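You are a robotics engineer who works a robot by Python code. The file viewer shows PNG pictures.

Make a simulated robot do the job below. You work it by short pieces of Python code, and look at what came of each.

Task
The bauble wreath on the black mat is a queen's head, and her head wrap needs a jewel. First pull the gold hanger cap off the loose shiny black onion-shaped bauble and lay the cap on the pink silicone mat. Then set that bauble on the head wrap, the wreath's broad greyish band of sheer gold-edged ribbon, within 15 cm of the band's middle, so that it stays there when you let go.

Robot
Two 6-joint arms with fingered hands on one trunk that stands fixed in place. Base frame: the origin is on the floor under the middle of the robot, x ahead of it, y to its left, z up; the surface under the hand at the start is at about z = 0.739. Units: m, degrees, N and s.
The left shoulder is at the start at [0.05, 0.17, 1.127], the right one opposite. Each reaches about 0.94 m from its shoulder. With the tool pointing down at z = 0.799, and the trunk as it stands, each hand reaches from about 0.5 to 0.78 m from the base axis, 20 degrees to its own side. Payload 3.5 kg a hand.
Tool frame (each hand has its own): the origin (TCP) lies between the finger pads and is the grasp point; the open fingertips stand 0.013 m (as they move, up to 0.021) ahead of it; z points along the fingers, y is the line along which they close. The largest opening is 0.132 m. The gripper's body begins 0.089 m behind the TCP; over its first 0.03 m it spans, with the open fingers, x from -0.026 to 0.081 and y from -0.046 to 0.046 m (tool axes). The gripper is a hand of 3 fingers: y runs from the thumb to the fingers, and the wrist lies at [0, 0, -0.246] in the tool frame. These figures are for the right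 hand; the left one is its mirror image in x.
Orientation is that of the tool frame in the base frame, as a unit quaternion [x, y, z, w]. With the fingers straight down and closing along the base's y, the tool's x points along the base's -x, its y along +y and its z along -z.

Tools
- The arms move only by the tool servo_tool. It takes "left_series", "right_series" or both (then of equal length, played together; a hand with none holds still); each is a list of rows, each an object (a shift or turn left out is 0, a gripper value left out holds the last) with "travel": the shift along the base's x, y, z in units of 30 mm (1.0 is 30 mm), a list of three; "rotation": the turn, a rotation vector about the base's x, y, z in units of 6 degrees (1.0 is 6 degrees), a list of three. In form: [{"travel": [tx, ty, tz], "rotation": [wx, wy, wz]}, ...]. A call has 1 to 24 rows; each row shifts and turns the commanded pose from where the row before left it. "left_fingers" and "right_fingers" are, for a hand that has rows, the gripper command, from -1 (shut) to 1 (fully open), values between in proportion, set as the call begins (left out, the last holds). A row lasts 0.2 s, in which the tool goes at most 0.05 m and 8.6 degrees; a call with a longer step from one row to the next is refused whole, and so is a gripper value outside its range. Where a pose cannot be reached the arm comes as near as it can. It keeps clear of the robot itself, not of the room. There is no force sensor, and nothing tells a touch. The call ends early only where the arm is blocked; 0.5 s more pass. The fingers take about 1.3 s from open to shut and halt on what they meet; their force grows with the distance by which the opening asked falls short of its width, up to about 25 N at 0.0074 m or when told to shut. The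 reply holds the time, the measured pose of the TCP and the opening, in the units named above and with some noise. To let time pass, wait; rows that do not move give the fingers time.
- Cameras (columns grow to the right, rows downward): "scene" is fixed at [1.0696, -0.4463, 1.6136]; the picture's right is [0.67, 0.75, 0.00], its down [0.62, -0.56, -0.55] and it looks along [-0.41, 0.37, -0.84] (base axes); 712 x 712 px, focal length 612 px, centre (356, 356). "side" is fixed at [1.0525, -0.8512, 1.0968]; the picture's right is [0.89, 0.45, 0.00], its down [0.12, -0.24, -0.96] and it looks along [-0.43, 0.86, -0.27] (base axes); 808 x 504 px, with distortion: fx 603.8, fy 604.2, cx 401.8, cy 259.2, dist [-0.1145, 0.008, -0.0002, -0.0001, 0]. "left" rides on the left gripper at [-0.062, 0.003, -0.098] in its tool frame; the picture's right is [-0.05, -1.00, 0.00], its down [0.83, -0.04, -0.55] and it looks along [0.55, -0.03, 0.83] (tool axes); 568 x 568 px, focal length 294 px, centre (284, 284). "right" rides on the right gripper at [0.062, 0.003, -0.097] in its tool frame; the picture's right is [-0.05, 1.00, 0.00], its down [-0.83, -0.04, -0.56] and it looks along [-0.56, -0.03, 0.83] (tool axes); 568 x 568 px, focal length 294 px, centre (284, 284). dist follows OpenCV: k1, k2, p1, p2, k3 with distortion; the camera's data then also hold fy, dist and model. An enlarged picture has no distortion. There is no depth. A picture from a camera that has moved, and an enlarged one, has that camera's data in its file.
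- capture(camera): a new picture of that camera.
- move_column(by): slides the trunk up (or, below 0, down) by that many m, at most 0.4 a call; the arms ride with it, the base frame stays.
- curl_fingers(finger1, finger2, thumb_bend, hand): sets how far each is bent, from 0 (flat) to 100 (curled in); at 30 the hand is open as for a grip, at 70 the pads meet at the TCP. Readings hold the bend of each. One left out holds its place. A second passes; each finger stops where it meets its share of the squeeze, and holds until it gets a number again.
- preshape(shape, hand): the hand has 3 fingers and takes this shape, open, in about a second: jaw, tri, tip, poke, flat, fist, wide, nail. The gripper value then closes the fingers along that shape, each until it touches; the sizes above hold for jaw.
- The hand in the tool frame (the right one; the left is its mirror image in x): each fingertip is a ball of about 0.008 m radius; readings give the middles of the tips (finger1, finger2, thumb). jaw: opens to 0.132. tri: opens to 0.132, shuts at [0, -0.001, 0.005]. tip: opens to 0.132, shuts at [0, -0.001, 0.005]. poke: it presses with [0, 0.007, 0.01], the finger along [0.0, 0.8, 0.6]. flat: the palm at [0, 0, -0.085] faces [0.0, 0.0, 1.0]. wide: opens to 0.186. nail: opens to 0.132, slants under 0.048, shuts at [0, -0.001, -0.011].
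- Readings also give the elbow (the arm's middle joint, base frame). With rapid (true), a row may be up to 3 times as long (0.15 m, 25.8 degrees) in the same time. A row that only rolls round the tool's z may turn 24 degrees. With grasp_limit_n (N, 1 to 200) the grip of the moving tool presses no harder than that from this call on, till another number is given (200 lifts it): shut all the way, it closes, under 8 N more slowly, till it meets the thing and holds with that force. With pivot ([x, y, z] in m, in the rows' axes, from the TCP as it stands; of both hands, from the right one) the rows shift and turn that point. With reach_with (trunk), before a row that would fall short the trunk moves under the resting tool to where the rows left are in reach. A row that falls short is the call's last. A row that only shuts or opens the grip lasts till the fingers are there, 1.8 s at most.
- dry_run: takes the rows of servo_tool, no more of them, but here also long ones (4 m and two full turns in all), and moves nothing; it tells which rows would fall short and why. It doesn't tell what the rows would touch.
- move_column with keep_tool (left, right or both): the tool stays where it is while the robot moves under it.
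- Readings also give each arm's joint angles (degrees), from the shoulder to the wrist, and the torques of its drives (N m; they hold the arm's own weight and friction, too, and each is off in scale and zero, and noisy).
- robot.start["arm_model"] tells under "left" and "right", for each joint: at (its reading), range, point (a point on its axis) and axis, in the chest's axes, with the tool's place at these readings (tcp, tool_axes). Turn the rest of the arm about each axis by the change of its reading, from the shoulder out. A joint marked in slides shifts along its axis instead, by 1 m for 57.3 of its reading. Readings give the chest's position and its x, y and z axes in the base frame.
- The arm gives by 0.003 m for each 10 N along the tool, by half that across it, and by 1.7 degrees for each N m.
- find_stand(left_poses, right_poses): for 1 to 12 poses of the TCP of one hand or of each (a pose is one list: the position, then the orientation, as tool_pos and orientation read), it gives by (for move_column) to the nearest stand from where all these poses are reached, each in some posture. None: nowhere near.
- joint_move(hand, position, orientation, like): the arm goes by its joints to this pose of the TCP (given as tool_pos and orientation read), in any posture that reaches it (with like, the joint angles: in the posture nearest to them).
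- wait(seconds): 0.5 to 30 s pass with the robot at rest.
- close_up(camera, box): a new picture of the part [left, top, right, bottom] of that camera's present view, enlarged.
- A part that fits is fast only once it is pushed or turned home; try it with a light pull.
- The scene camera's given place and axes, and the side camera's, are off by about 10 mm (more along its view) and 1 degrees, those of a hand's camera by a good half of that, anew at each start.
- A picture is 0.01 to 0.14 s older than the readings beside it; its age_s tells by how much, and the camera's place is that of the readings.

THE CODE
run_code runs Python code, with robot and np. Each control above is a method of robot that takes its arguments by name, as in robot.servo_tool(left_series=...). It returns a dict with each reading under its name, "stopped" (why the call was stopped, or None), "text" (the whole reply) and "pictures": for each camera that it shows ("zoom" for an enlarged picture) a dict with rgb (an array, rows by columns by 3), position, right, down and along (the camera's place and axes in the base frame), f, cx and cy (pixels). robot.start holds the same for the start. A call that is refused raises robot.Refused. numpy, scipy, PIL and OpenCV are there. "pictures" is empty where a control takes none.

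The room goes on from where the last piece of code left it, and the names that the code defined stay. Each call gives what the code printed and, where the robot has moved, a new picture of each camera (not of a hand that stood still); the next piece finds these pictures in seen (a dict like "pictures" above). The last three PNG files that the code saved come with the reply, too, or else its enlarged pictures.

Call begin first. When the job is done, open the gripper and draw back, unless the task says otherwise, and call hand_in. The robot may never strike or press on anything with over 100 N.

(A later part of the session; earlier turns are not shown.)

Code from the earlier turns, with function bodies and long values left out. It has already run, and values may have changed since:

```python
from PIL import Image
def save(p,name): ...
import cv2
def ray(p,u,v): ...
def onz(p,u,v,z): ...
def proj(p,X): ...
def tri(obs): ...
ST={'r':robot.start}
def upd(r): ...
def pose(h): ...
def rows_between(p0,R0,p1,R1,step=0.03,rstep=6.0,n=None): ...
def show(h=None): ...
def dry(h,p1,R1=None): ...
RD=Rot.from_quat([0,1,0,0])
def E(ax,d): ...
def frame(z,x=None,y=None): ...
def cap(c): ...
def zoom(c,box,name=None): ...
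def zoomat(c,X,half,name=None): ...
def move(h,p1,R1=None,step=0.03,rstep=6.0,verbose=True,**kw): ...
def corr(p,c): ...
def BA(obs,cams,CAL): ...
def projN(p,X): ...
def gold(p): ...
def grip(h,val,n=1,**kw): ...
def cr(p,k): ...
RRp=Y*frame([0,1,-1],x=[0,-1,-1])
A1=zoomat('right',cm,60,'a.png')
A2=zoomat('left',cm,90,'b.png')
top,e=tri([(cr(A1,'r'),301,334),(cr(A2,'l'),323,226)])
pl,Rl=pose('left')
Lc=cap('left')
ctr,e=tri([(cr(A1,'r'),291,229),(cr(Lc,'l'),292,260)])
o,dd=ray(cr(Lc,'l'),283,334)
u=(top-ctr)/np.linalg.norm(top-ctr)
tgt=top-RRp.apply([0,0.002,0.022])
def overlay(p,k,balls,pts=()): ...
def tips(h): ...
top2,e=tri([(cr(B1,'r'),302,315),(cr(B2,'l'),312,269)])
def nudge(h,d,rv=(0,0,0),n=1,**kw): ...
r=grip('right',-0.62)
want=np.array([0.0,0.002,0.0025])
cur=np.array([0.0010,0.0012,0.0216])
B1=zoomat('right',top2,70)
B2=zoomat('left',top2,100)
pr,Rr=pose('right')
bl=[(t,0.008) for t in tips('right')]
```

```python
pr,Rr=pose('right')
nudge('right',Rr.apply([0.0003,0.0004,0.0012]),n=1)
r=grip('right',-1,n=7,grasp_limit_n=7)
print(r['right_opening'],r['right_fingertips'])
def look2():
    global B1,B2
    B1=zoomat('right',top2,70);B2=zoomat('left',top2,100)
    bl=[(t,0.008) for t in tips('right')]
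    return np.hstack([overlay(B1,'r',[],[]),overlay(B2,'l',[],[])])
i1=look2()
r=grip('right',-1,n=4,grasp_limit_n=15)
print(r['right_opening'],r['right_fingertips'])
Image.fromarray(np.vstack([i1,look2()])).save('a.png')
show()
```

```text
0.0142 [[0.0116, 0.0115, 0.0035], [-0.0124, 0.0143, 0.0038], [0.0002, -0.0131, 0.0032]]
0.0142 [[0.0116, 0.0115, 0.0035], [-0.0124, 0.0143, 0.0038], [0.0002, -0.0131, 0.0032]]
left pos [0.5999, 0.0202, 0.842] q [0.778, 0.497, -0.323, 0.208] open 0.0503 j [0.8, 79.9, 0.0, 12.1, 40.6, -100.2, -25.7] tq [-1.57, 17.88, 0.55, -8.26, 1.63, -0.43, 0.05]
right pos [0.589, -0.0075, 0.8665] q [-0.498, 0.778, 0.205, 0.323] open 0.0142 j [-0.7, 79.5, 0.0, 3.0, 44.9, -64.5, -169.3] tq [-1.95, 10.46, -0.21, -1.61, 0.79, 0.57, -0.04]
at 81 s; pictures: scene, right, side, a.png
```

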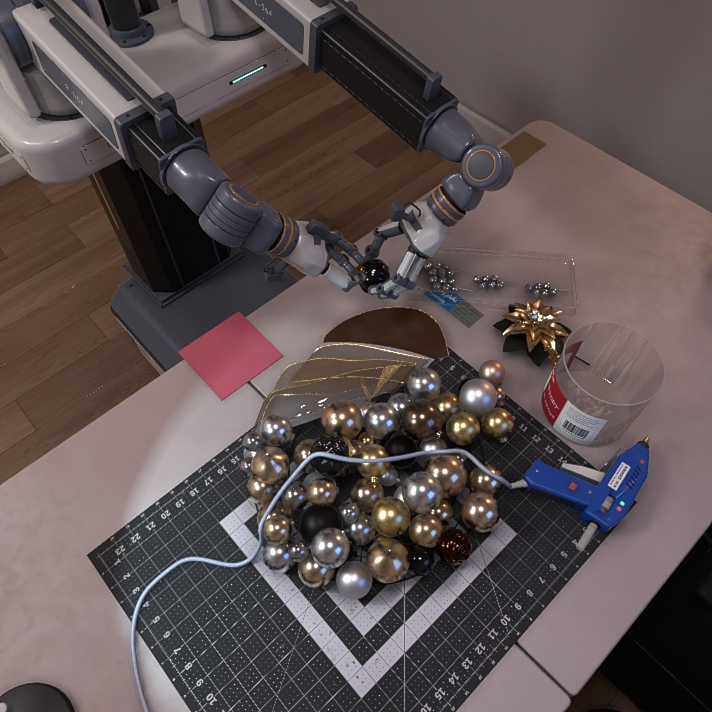

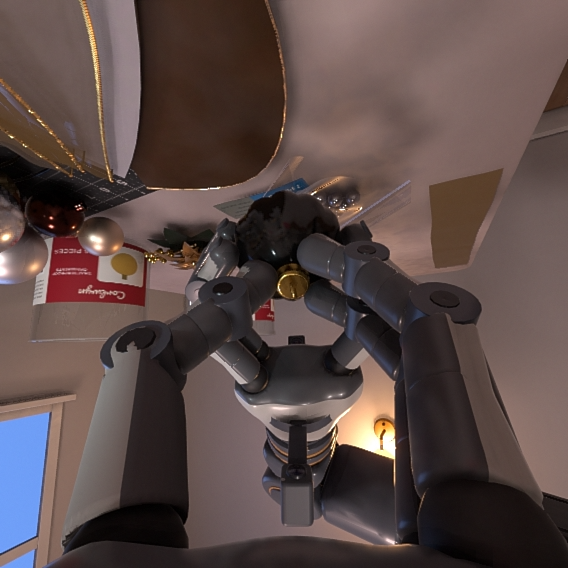

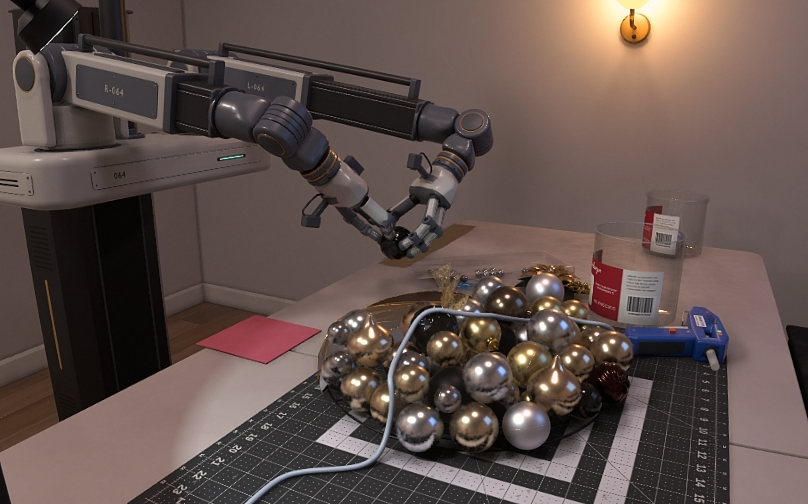

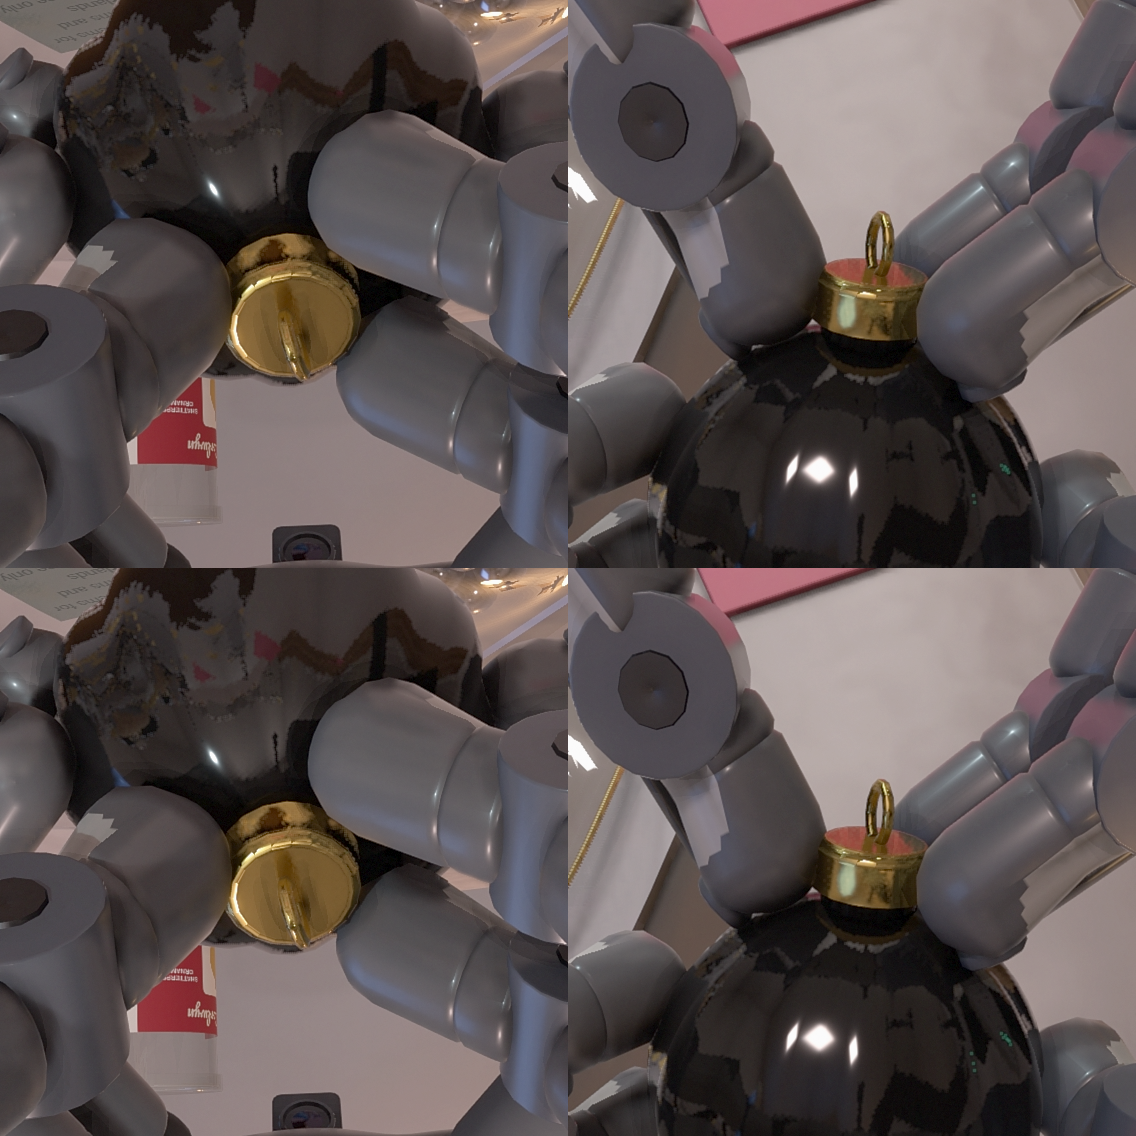

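```python
pl0=np.array([0.6004,0.0192,0.8435]);pr0,Rr0=pose('right')
pull=-Rr0.apply([0,0,1])
ims=[]
for i in range(3):
    r=nudge('right',pull*0.002,n=2)
    print(i,'R',round((pose('right')[0]-pr0)@pull,4),'L',round((pose('left')[0]-pl0)@pull,4),r['right_opening'],r['right_fingertips'],r['left_opening'],r['left_joint torques'])
    if i in (0,2): ims.append(look2())
Image.fromarray(np.vstack(ims)).save('a.png')
```

```text
0 R -0.0001 L -0.0011 0.0135 [[0.0121, 0.0109, 0.0037], [-0.0116, 0.0138, 0.0045], [0.0002, -0.0131, 0.0032]] 0.0503 [-1.02, 17.46, 0.58, -5.56, 1.29, -0.27, -0.02]
1 R 0.0015 L -0.0009 0.0096 [[0.0121, 0.0066, 0.0033], [-0.0123, 0.01, 0.0034], [-0.0005, -0.0079, 0.0012]] 0.0503 [0.06, 17.94, 0.73, -5.17, 1.18, 0.0, 0.08]
2 R 0.0043 L -0.0009 0.0028 [[0.0119, 0.0039, 0.0035], [-0.0118, 0.0033, 0.0024], [0.0006, -0.0037, 0.0015]] 0.0503 [-0.17, 17.81, 0.48, -4.89, 1.22, -0.08, 0.07]
at 84 s; pictures: scene, right, side, a.png
```

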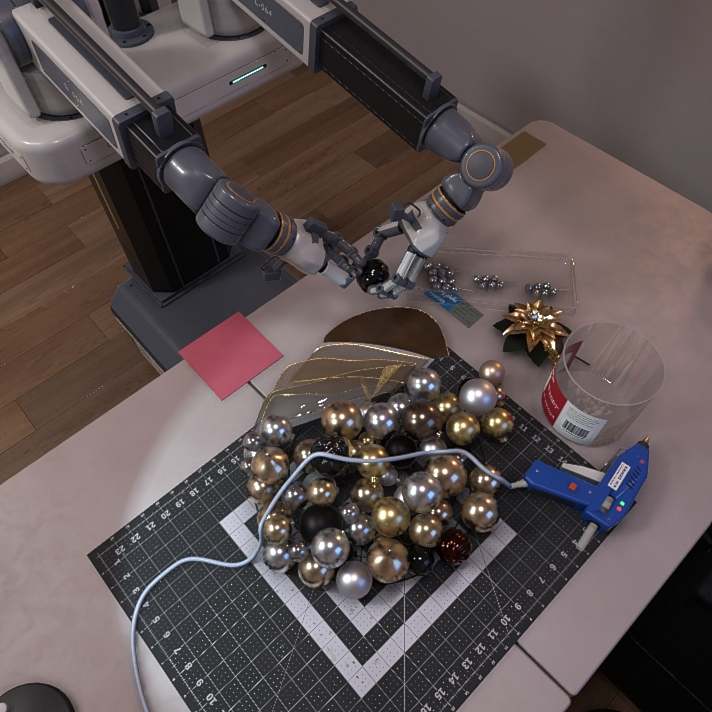

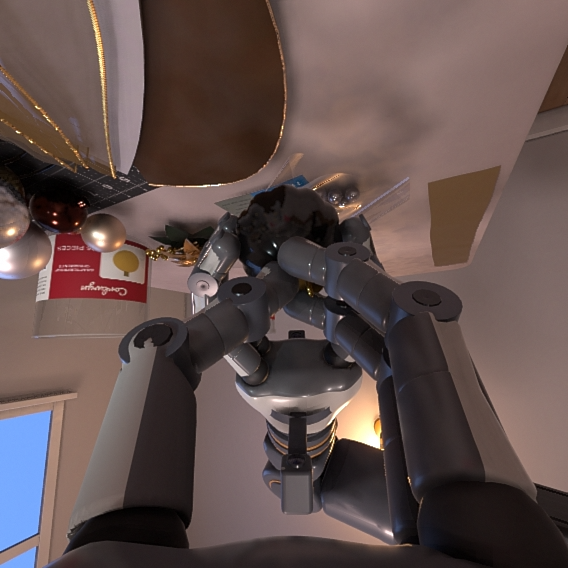

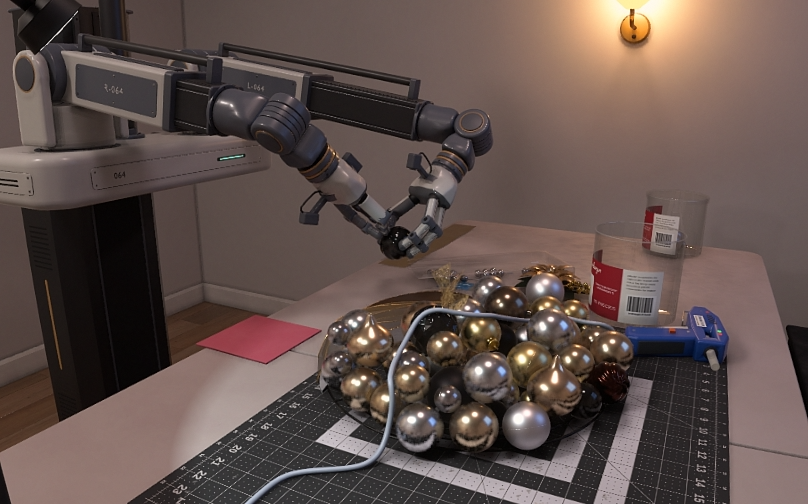

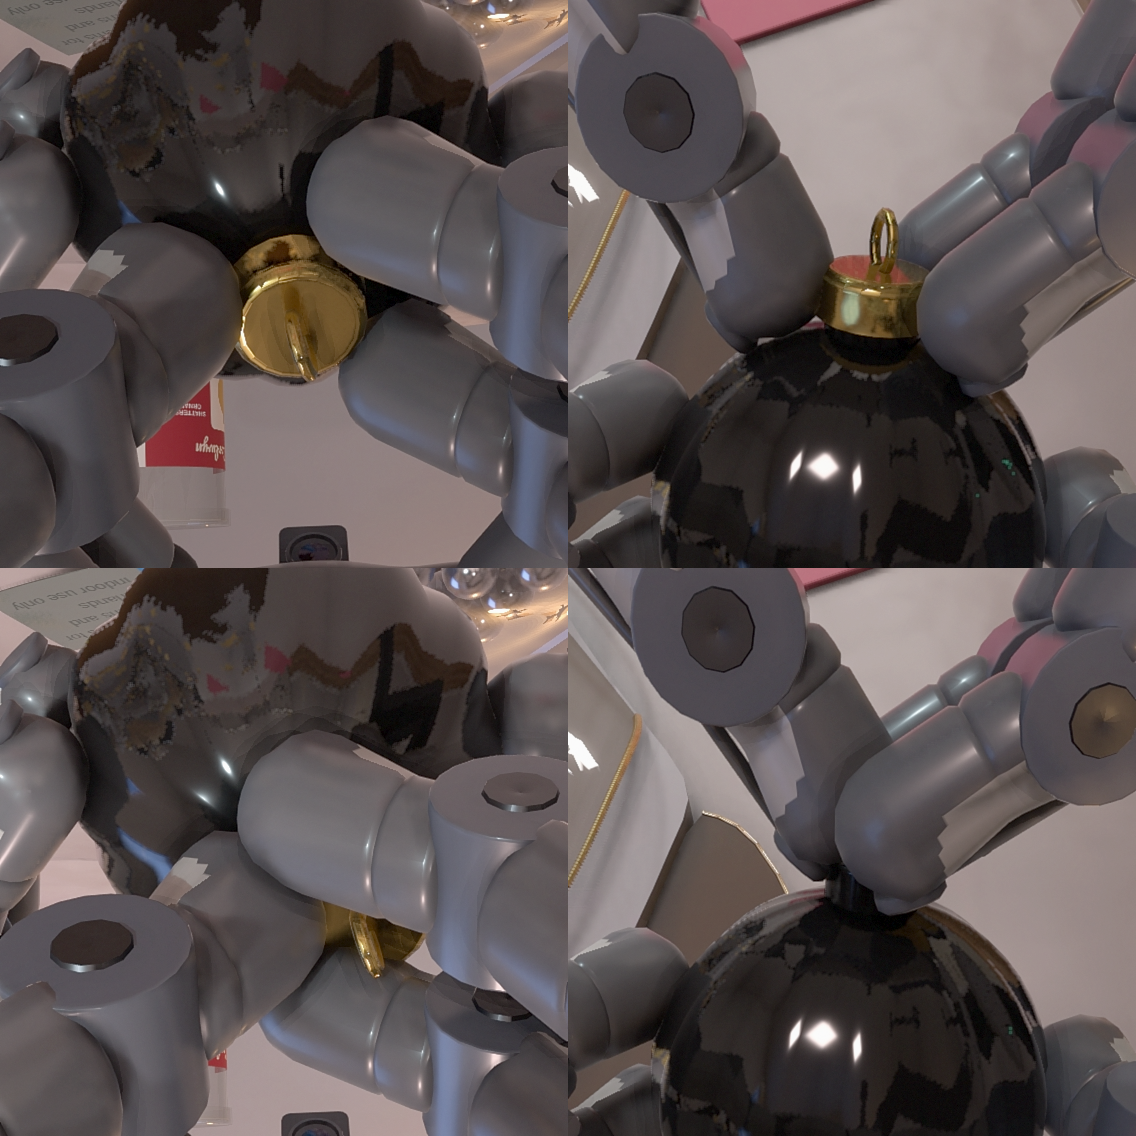

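```python
pr,Rr=pose('right')
Q1=zoomat('right',pr+Rr.apply([0,0.008,0]),48);Q2=zoomat('left',pr+Rr.apply([0,0.008,0]),70)
Q3=zoomat('side',pr,42);Q4=zoomat('scene',pr,59)
def br(p,g=0.7): return np.clip(255*(np.asarray(p['rgb']).astype(float)/255)**g,0,255).astype(np.uint8)
Image.fromarray(np.hstack([br(Q1),br(Q2)])).save('a.png')
Image.fromarray(br(Q3)).save('b.png');Image.fromarray(br(Q4)).save('c.png')
print(ST['r']['text'])
```

```text
time_s: 84.1
left_tool_pos: [0.5986, 0.0202, 0.8424]
left_orientation: [0.778, 0.497, -0.323, 0.208]
left_opening: 0.0503
left_shape: jaw
left_bend: [55.0, 54.0, 55.0]
left_fingertips: [[-0.0119, 0.033, 0.0045], [0.0127, 0.0339, 0.0038], [0.0002, -0.0324, 0.0039]]
left_joint angles: [0.8, 80.0, 0.0, 12.1, 40.6, -100.2, -25.7]
left_joint torques: [-0.17, 17.81, 0.48, -4.89, 1.22, -0.08, 0.07]
left_elbow: [0.5749, 0.1773, 1.0323]
right_tool_pos: [0.5882, -0.0088, 0.871]
right_orientation: [-0.498, 0.778, 0.204, 0.324]
right_opening: 0.0028
right_shape: jaw
right_bend: [72.0, 72.0, 72.0]
right_fingertips: [[0.0119, 0.0039, 0.0035], [-0.0118, 0.0033, 0.0024], [0.0006, -0.0037, 0.0015]]
right_joint angles: [-0.4, 80.1, 0.0, 2.9, 44.8, -65.0, -169.1]
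right_joint torques: [-1.64, 9.77, -0.22, -4.18, 0.69, 0.07, -0.07]
right_elbow: [0.4151, -0.1699, 1.0638]
right joints allow a turn about the tool's z of: [340.0, 0.0]
trunk travel left (down, up): [-0.612, 0.098]
chest position: [0.0008, 0.0002, 1.1273]
chest axes: [[1.0, 0.0, -0.001], [0.0, 1.0, 0.0], [0.001, 0.0, 1.0]]
at 84 s; pictures: a.png, b.png, c.png
```

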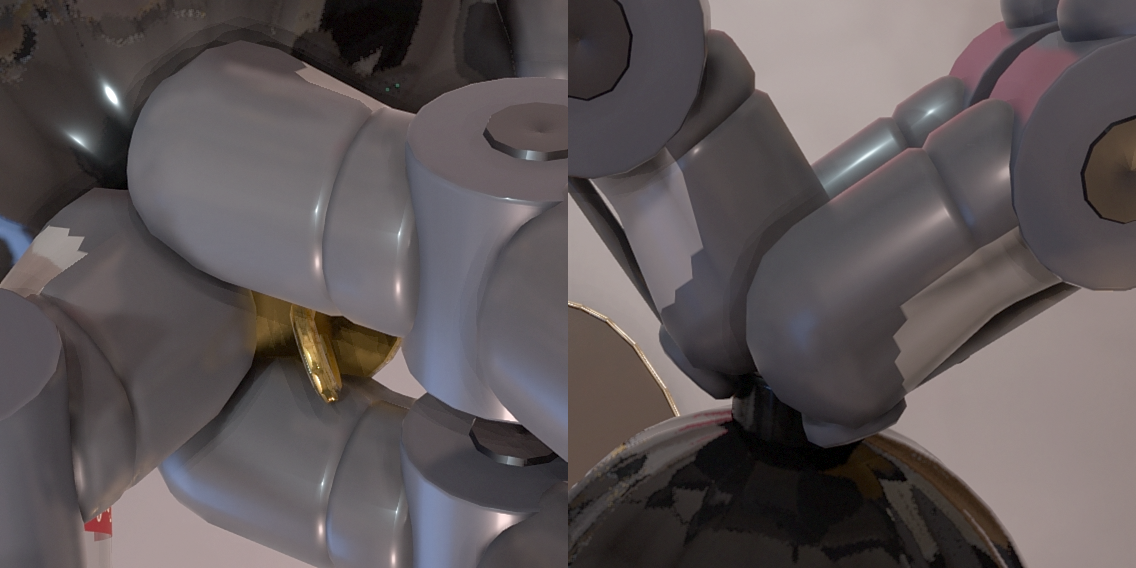

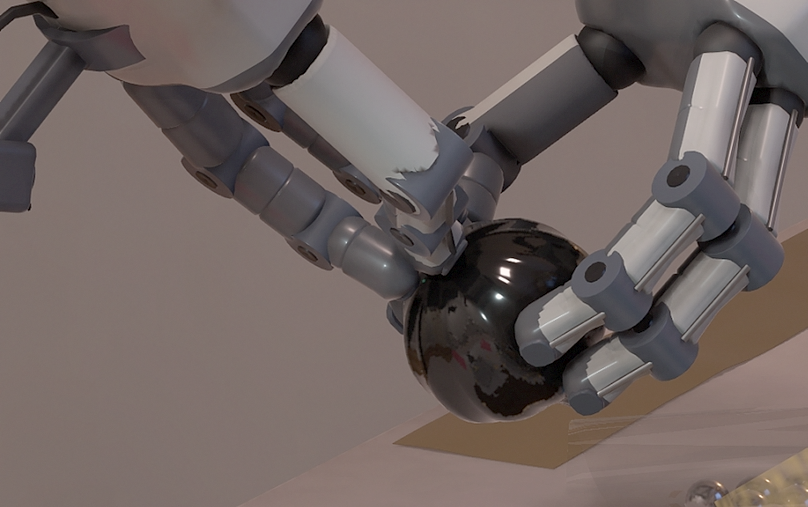

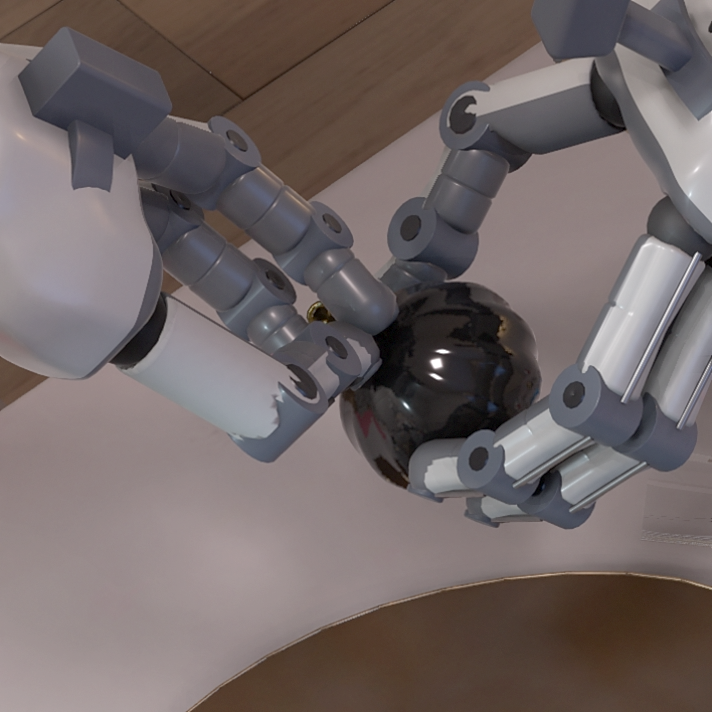

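```python
lp,e=tri([(cr(Q1,'r'),316,358),(cr(Q4,'s'),320,313)]);print('loop in R',Rr.inv().apply(lp-pr),e)
for nm,p,k,uv in [('loop',Q1,'r',(316,358)),('capedge',Q1,'r',(403,340)),('neckL',Q2,'l',(732-568,400)),('neck top',Q2,'l',(750-568,376)),('neck base',Q2,'l',(732-568,420))]:
    o,dd=ray(cr(p,k),*uv);o=Rr.inv().apply(o-pr);dd=Rr.inv().apply(dd)
    print(nm,o+dd*(-o[0]/dd[0]))
Image.fromarray(np.hstack([overlay(Q1,'r',[(t,0.008) for t in tips('right')],[lp]),overlay(Q2,'l',[(t,0.008) for t in tips('right')],[lp,top2])])).save('a.png')
im=br(Q2,0.45)[330:480,100:400]; Image.fromarray(cv2.resize(im,None,fx=3,fy=3,interpolation=cv2.INTER_CUBIC)).save('b.png')
```

```text
loop in R [ 0.0004  0.009  -0.002 ] [0.0003, 0.0003]
loop [ 0.      0.0092 -0.0018]
capedge [ 0.      0.0155 -0.0001]
neckL [ 0.     -0.0046  0.012 ]
neck top [ 0.     -0.0031  0.0098]
neck base [ 0.     -0.0045  0.0138]
at 84 s; pictures: a.png, b.png
```

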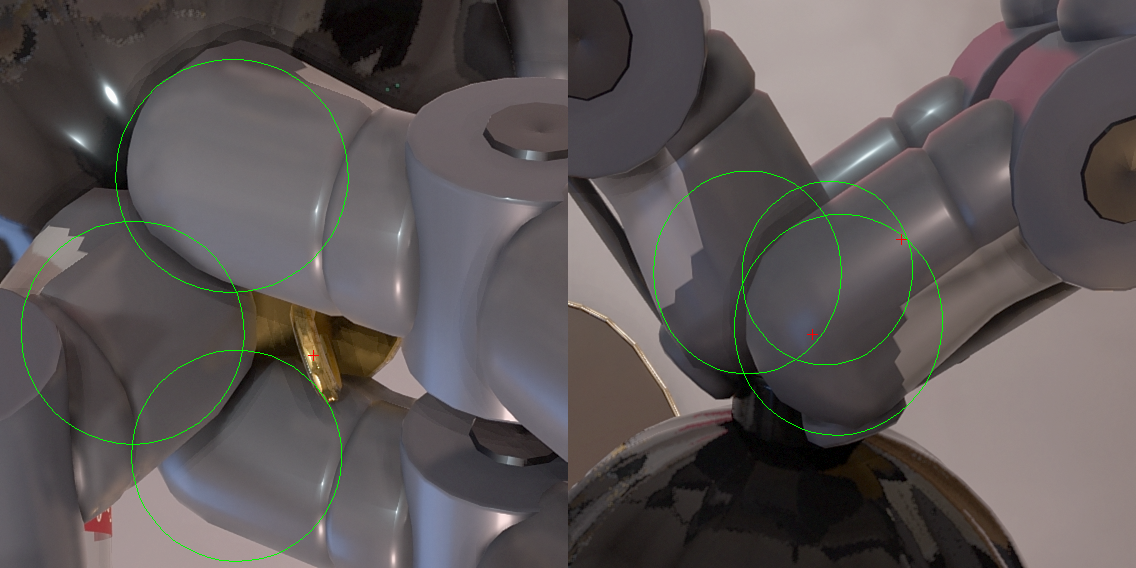

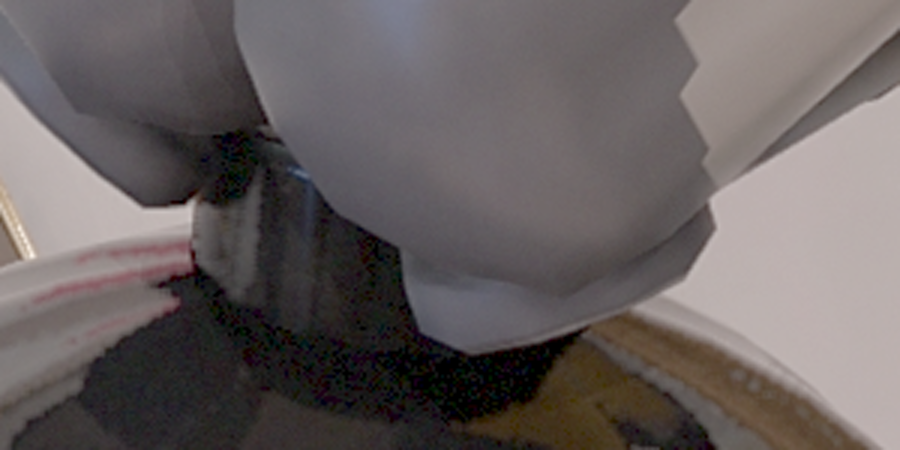

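```python
BOX=[260,228,356,324]
ims=[br(zoom('right',BOX))]
r=upd(robot.wait(seconds=0.5));print(r['time_s'],r['right_opening'],r['right_fingertips'])
ims.append(br(zoom('right',BOX)))
Image.fromarray(np.hstack(ims)).save('a.png')
```

```text
84.6 0.0017 [[0.0119, 0.0039, 0.0035], [-0.0118, 0.0033, 0.0024], [0.0006, -0.0037, 0.0015]]
at 85 s; pictures: scene, side, a.png
```

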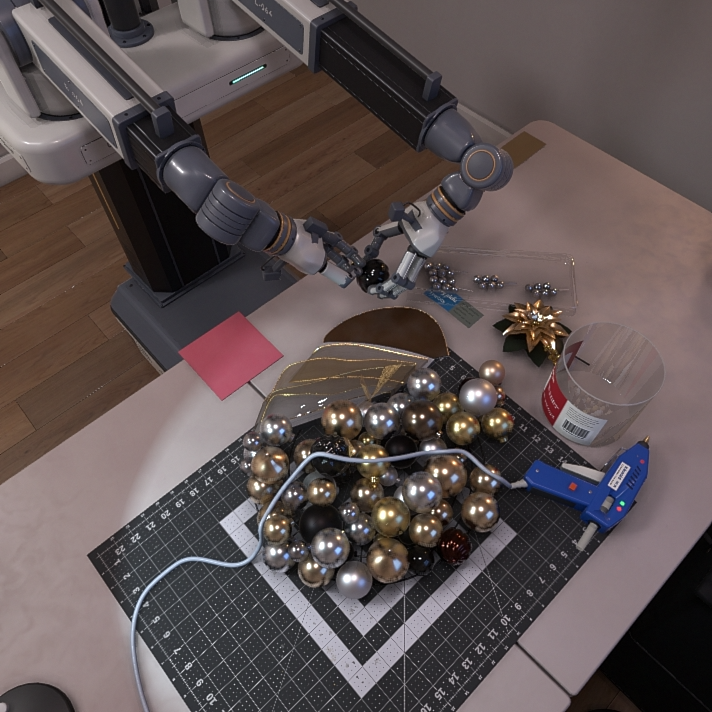

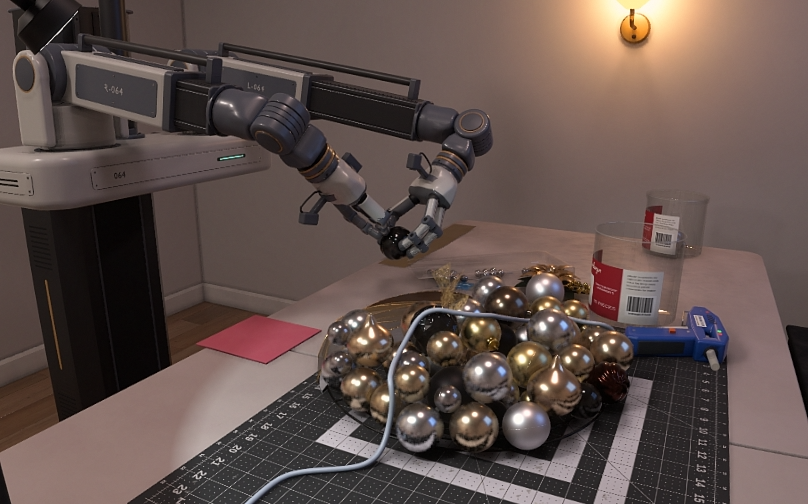

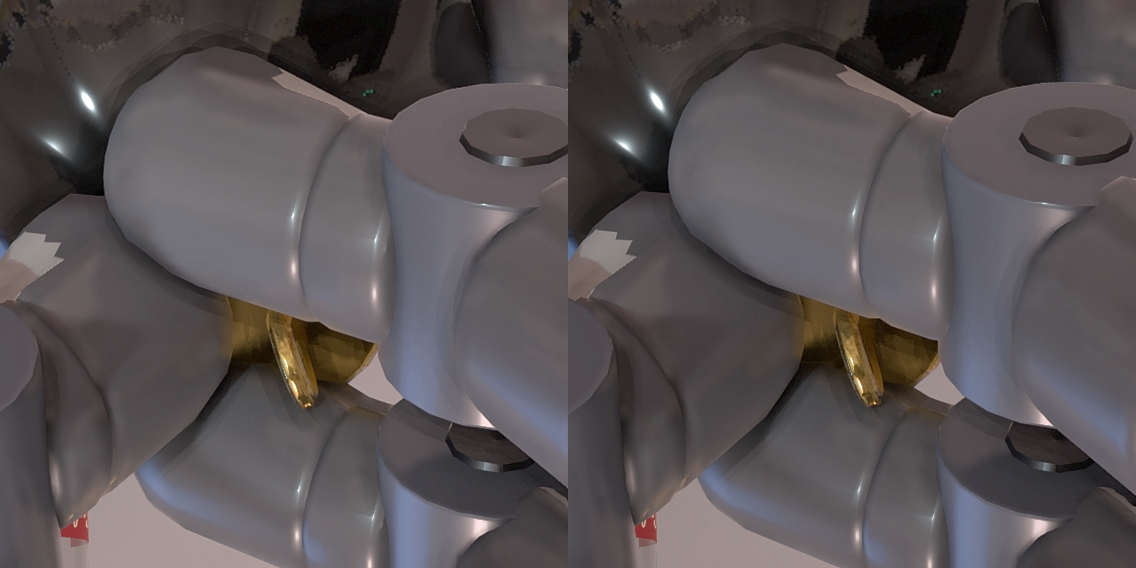

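```python
ims=[]
for dd in (0.003,0.005):
    r=nudge('left',-pull*dd,n=2);print(r['time_s'],r['right_opening'],r['right_fingertips'])
    ims.append(np.hstack([br(zoom('right',BOX)),br(zoomat('left',pr+Rr.apply([0,0.008,0.005]),70))]))
Image.fromarray(np.vstack(ims)).save('a.png')
```

```text
85.5 0.0004 [[0.0118, 0.0041, 0.0047], [-0.0119, 0.0027, 0.0016], [0.0006, -0.0037, 0.0015]]
86.4 0.0 [[0.0112, 0.0035, 0.0036], [-0.0129, 0.0016, 0.0022], [-0.0015, -0.002, 0.0028]]
at 86 s; pictures: scene, left, side, a.png
```

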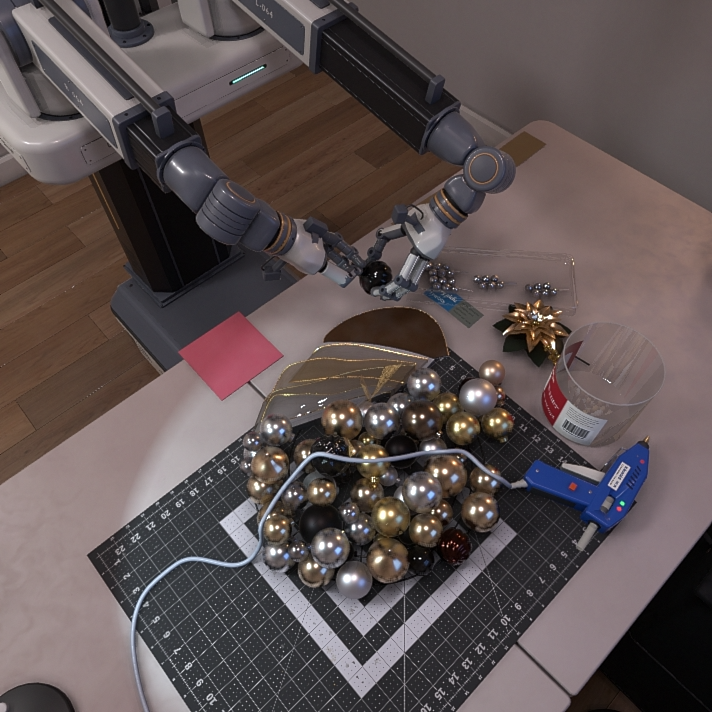

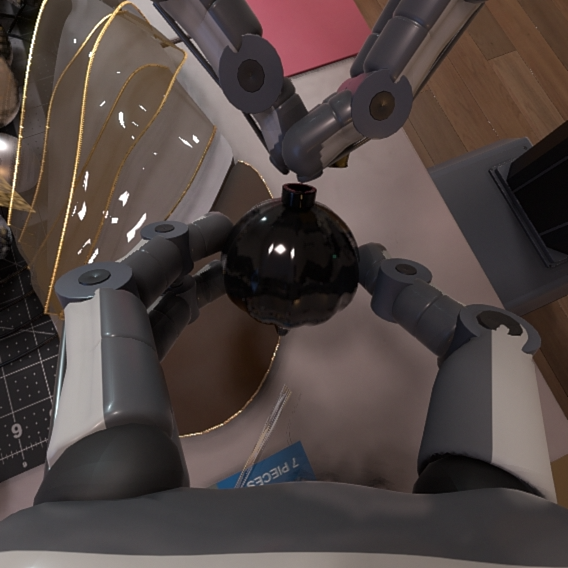

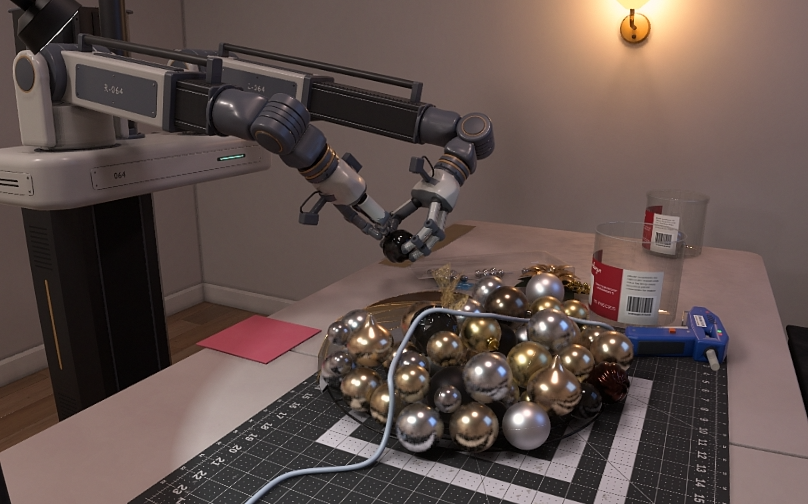

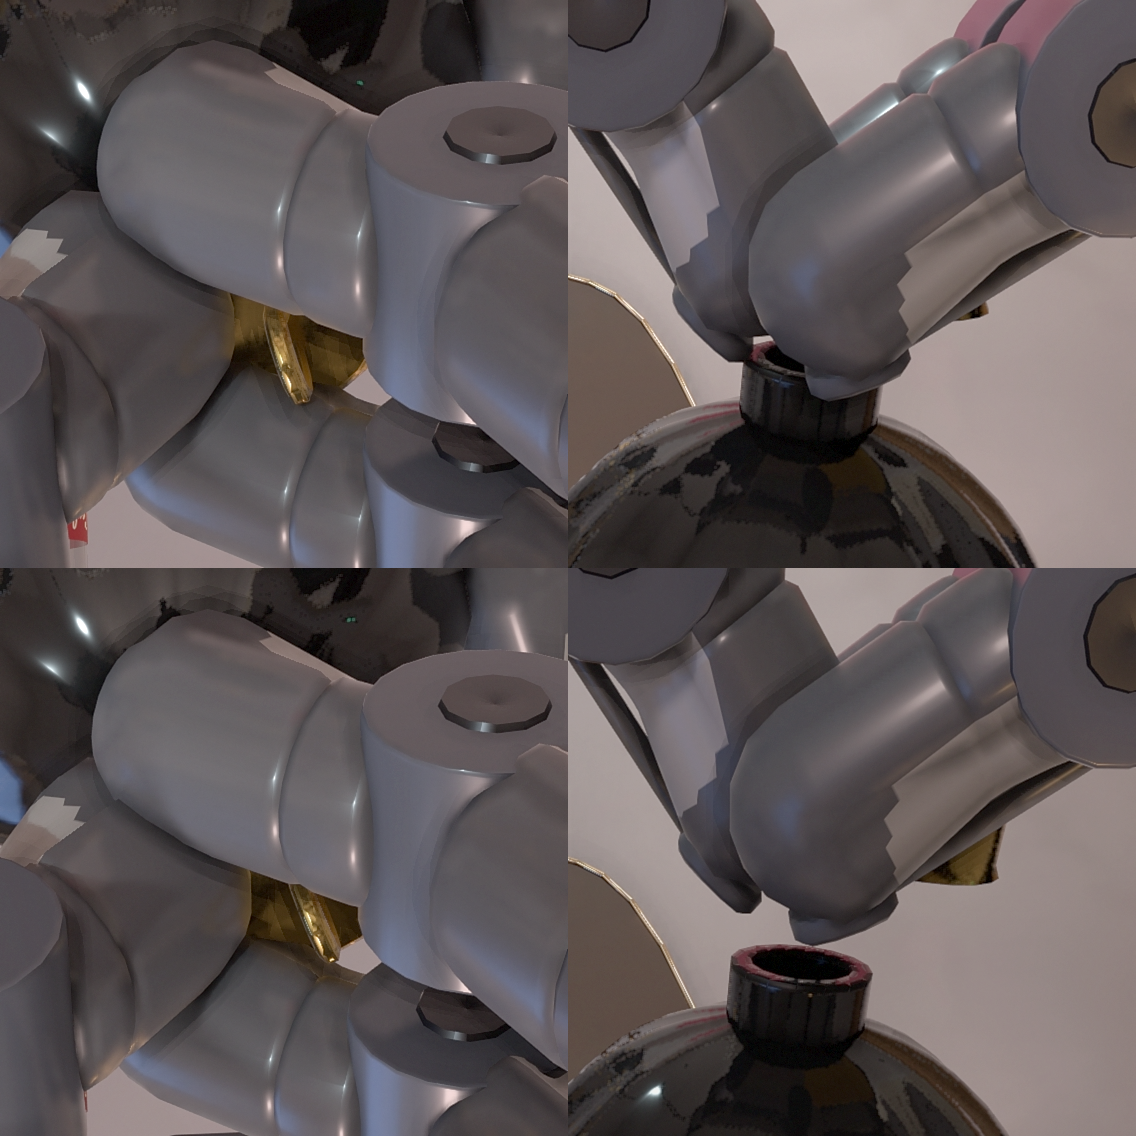

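```python
pr,Rr=pose('right')
RM=E('z',25)*RD
p1=pr+pull*0.012
p2=np.array([0.535,-0.19,0.80]);p3=np.array([0.520,-0.228,0.764])
rows=rows_between(pr,Rr,p1,Rr,n=1)+rows_between(p1,Rr,p2,RM,n=8)+rows_between(p2,RM,p3,RM,n=3)
print(np.degrees((RM*Rr.inv()).magnitude()))
t=robot.dry_run(right_series=rows)['text'];print(t)
if 'every row is in reach' in t:
    r=upd(robot.servo_tool(right_series=rows,grasp_limit_n=3))
    print(r['stopped'],r['time_s'],r['right_opening'],r['right_fingertips'],r['left_opening']);show()
    Image.fromarray(br(zoom('right',[230,200,380,350]))).save('a.png')
    zoomat('side',pose('right')[0],45,'b.png')
```

```text
59.6848411384582
every row is in reach
right fingertips at the last pose, as now bent (base frame): [[0.507, -0.23, 0.76], [0.53, -0.221, 0.762], [0.521, -0.231, 0.762]]
None 89.4 0.0 [[0.012, 0.0042, 0.005], [-0.0117, 0.0041, 0.0035], [-0.0003, -0.0037, 0.0032]] 0.0503
left pos [0.5998, 0.0236, 0.8367] q [0.778, 0.497, -0.323, 0.208] open 0.0503 j [1.2, 79.4, 0.0, 12.3, 40.5, -100.0, -26.3] tq [0.21, 17.68, 0.32, -5.68, 0.92, -0.14, 0.0]
right pos [0.5196, -0.2277, 0.7622] q [-0.217, 0.976, 0.003, -0.003] open 0.0 j [7.2, 76.1, 0.0, 3.8, 0.1, -76.4, -122.3] tq [-1.86, 11.18, -0.09, -5.57, -0.05, -0.01, 0.04]
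at 89 s; pictures: scene, right, side, a.png, b.png
```

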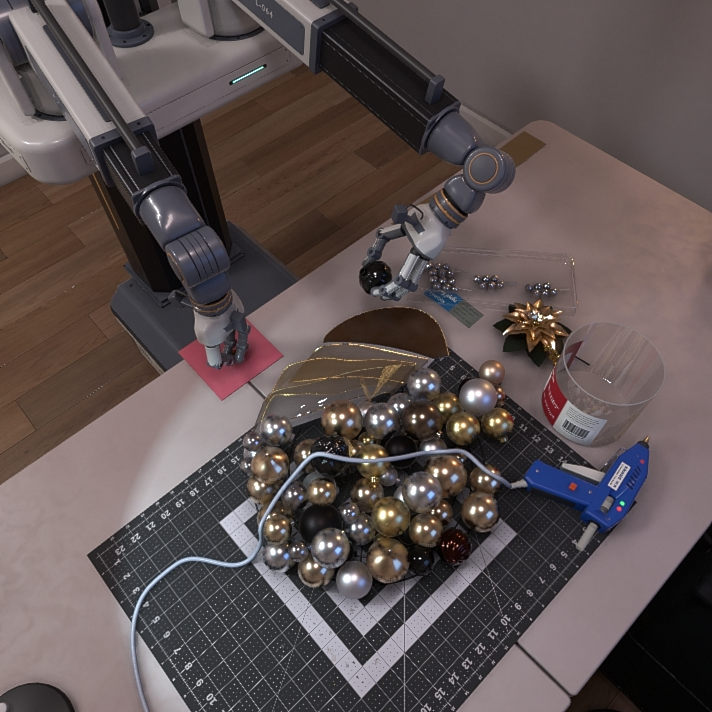

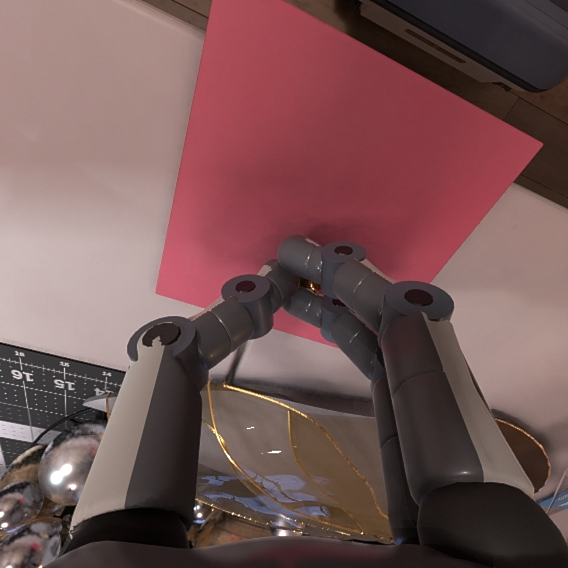

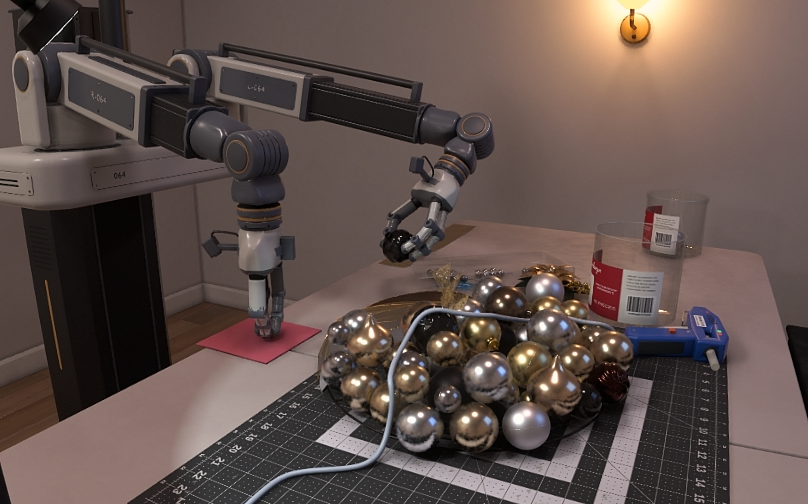

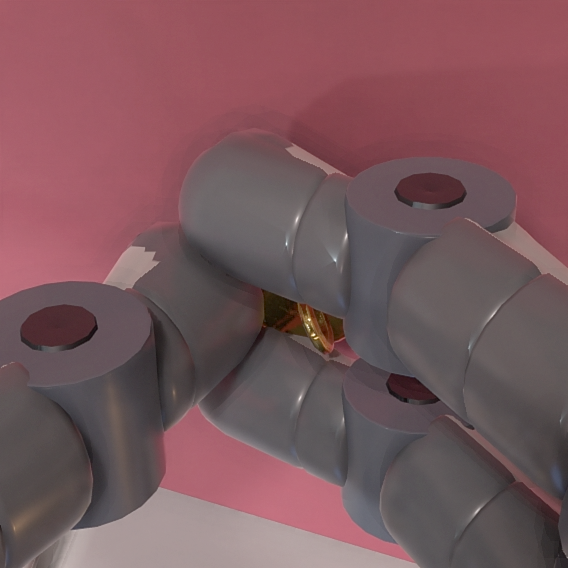

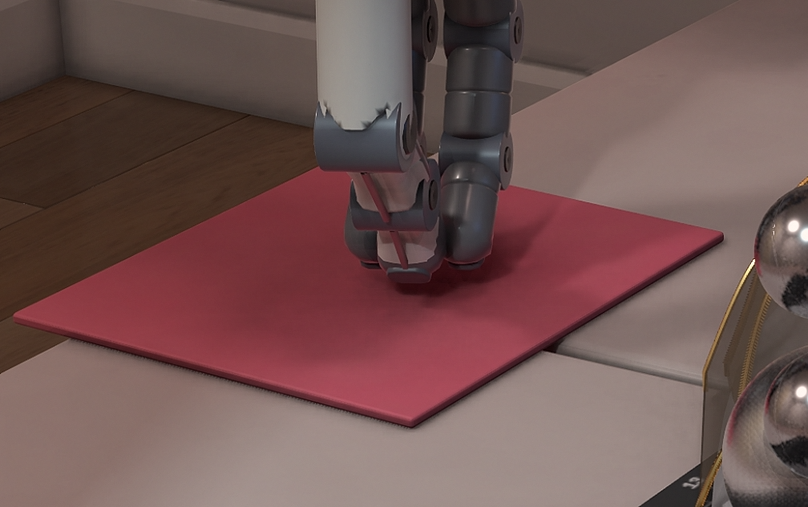

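```python
pr,Rr=pose('right')
RM2=RM*E('x',14)
print(RM2.apply([0,1,0]))
move('right',[0.520,-0.230,0.7575],RM2,step=0.002,rstep=3)
print(ST['r']['right_bend'])
r=upd(robot.curl_fingers(thumb_bend=58,hand='right'))
print(r['right_bend'],r['right_fingertips']);show('right')
Image.fromarray(br(zoom('right',[230,200,380,350]))).save('a.png')
zoomat('side',pose('right')[0],45,'b.png');zoomat('left',pose('right')[0],48,'c.png');
```

```text
[-0.4101  0.8794 -0.2419]
right at [ 0.5204 -0.2309  0.759 ] err [-0.0004  0.0009 -0.0015] rot err 0.23
[72.0, 72.0, 70.0]
[72.0, 72.0, 69.0] [[0.0121, 0.0014, 0.0041], [-0.0117, 0.0041, 0.0035], [-0.0003, -0.0094, 0.0024]]
right pos [0.5203, -0.231, 0.759] q [-0.216, 0.969, -0.119, 0.028] open 0.0017 j [0.9, 73.9, 0.0, 2.4, -13.4, -68.0, -111.5] tq [-1.16, 9.89, -0.26, -6.01, -0.15, 0.19, 0.01]
at 92 s; pictures: scene, right, side, a.png, b.png, c.png
```

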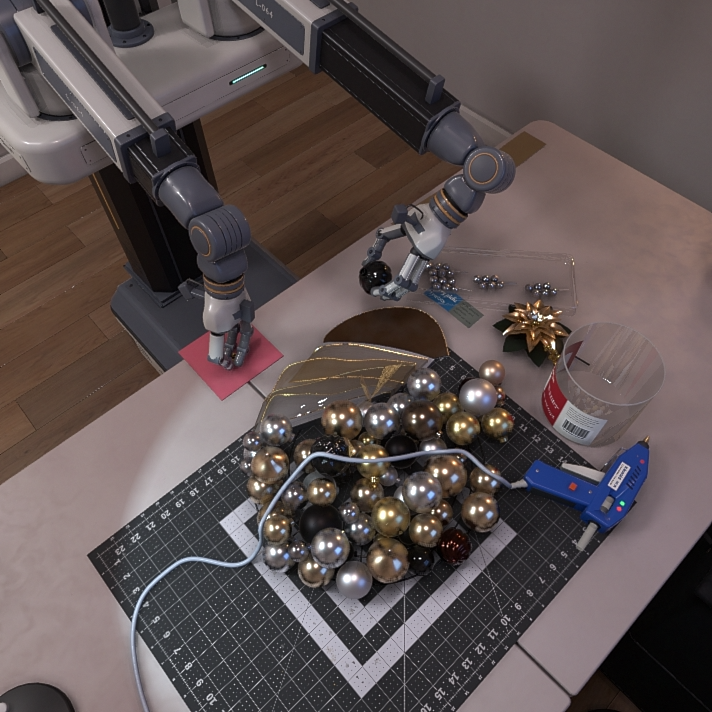

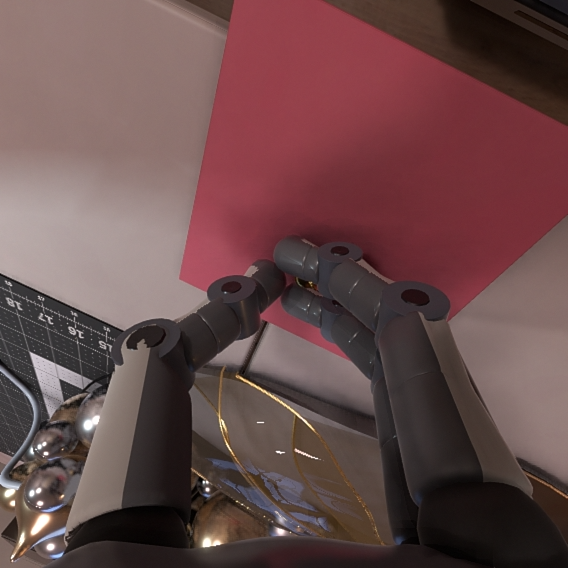

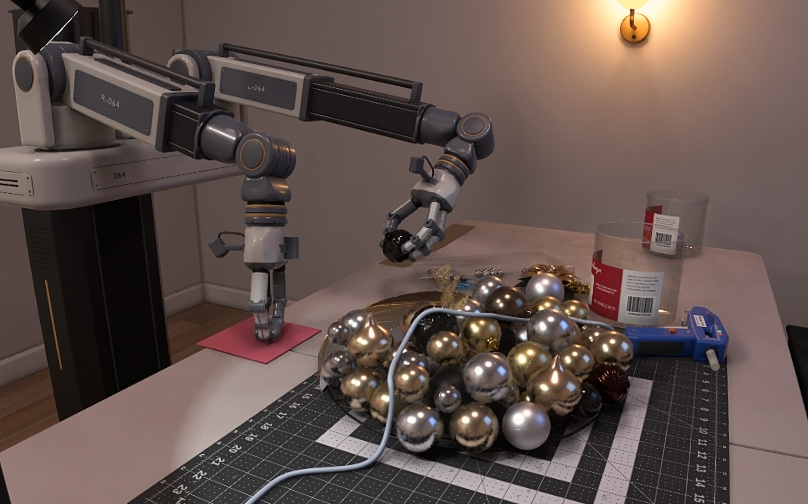

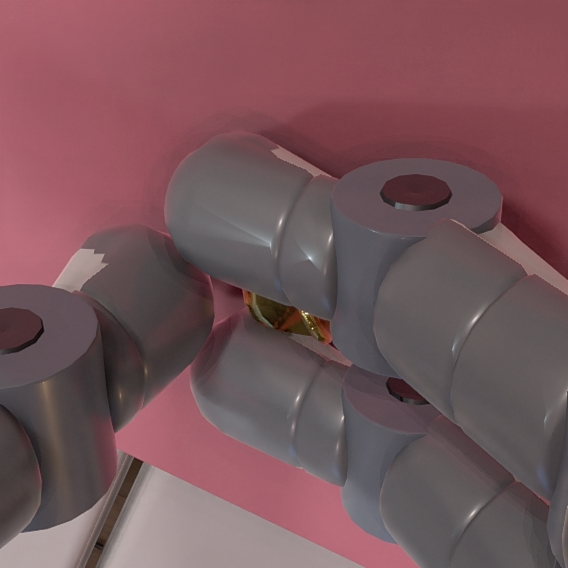

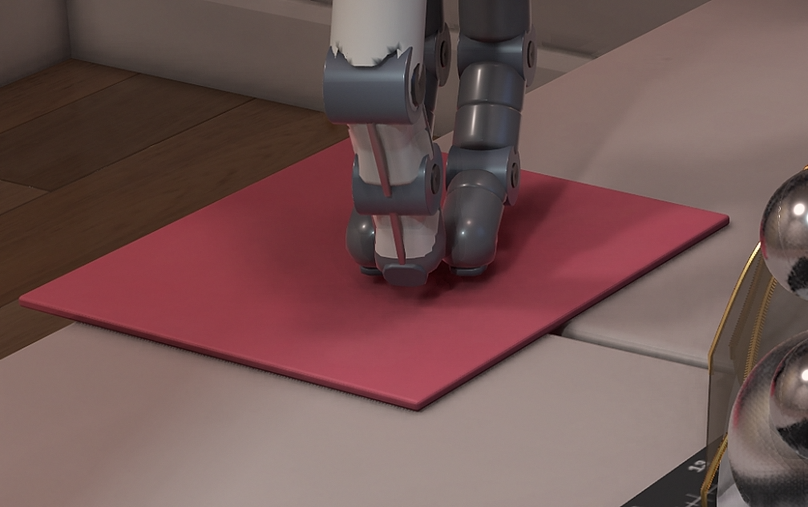

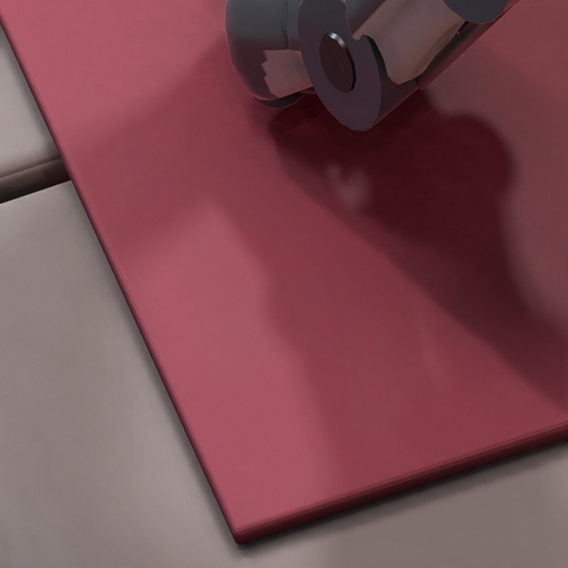

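```python
r=nudge('right',[0,0,-0.002],n=2,grasp_limit_n=10)
print(r['right_tool_pos'],r['right_bend'],r['right_fingertips'])
r=upd(robot.curl_fingers(thumb_bend=56,hand='right'))
print(r['right_bend'],r['right_fingertips'])
i1=br(zoom('right',[230,200,380,350]))
r=upd(robot.curl_fingers(finger1=77,hand='right'))
print(r['right_bend'],r['right_fingertips']);show('right')
Image.fromarray(np.hstack([i1,br(zoom('right',[230,200,380,350]))])).save('a.png')
zoomat('side',pose('right')[0],45,'b.png');
```

```text
[0.5202, -0.2305, 0.7567] [72.0, 72.0, 61.0] [[0.0121, 0.0014, 0.0041], [-0.0117, 0.0041, 0.0035], [0.0, -0.025, 0.0038]]
[72.0, 72.0, 56.0] [[0.0121, 0.0014, 0.0041], [-0.0117, 0.0041, 0.0035], [0.0004, -0.0314, 0.0042]]
[75.0, 72.0, 56.0] [[0.0119, -0.002, -0.0009], [-0.0117, 0.0041, 0.0035], [0.0004, -0.0314, 0.0042]]
right pos [0.5202, -0.2305, 0.7568] q [-0.216, 0.969, -0.119, 0.028] open 0.0176 j [0.9, 73.6, 0.0, 2.4, -13.5, -67.7, -111.5] tq [-1.43, 10.15, -0.21, -6.17, -0.18, 0.21, -0.03]
at 95 s; pictures: scene, right, side, a.png, b.png
```

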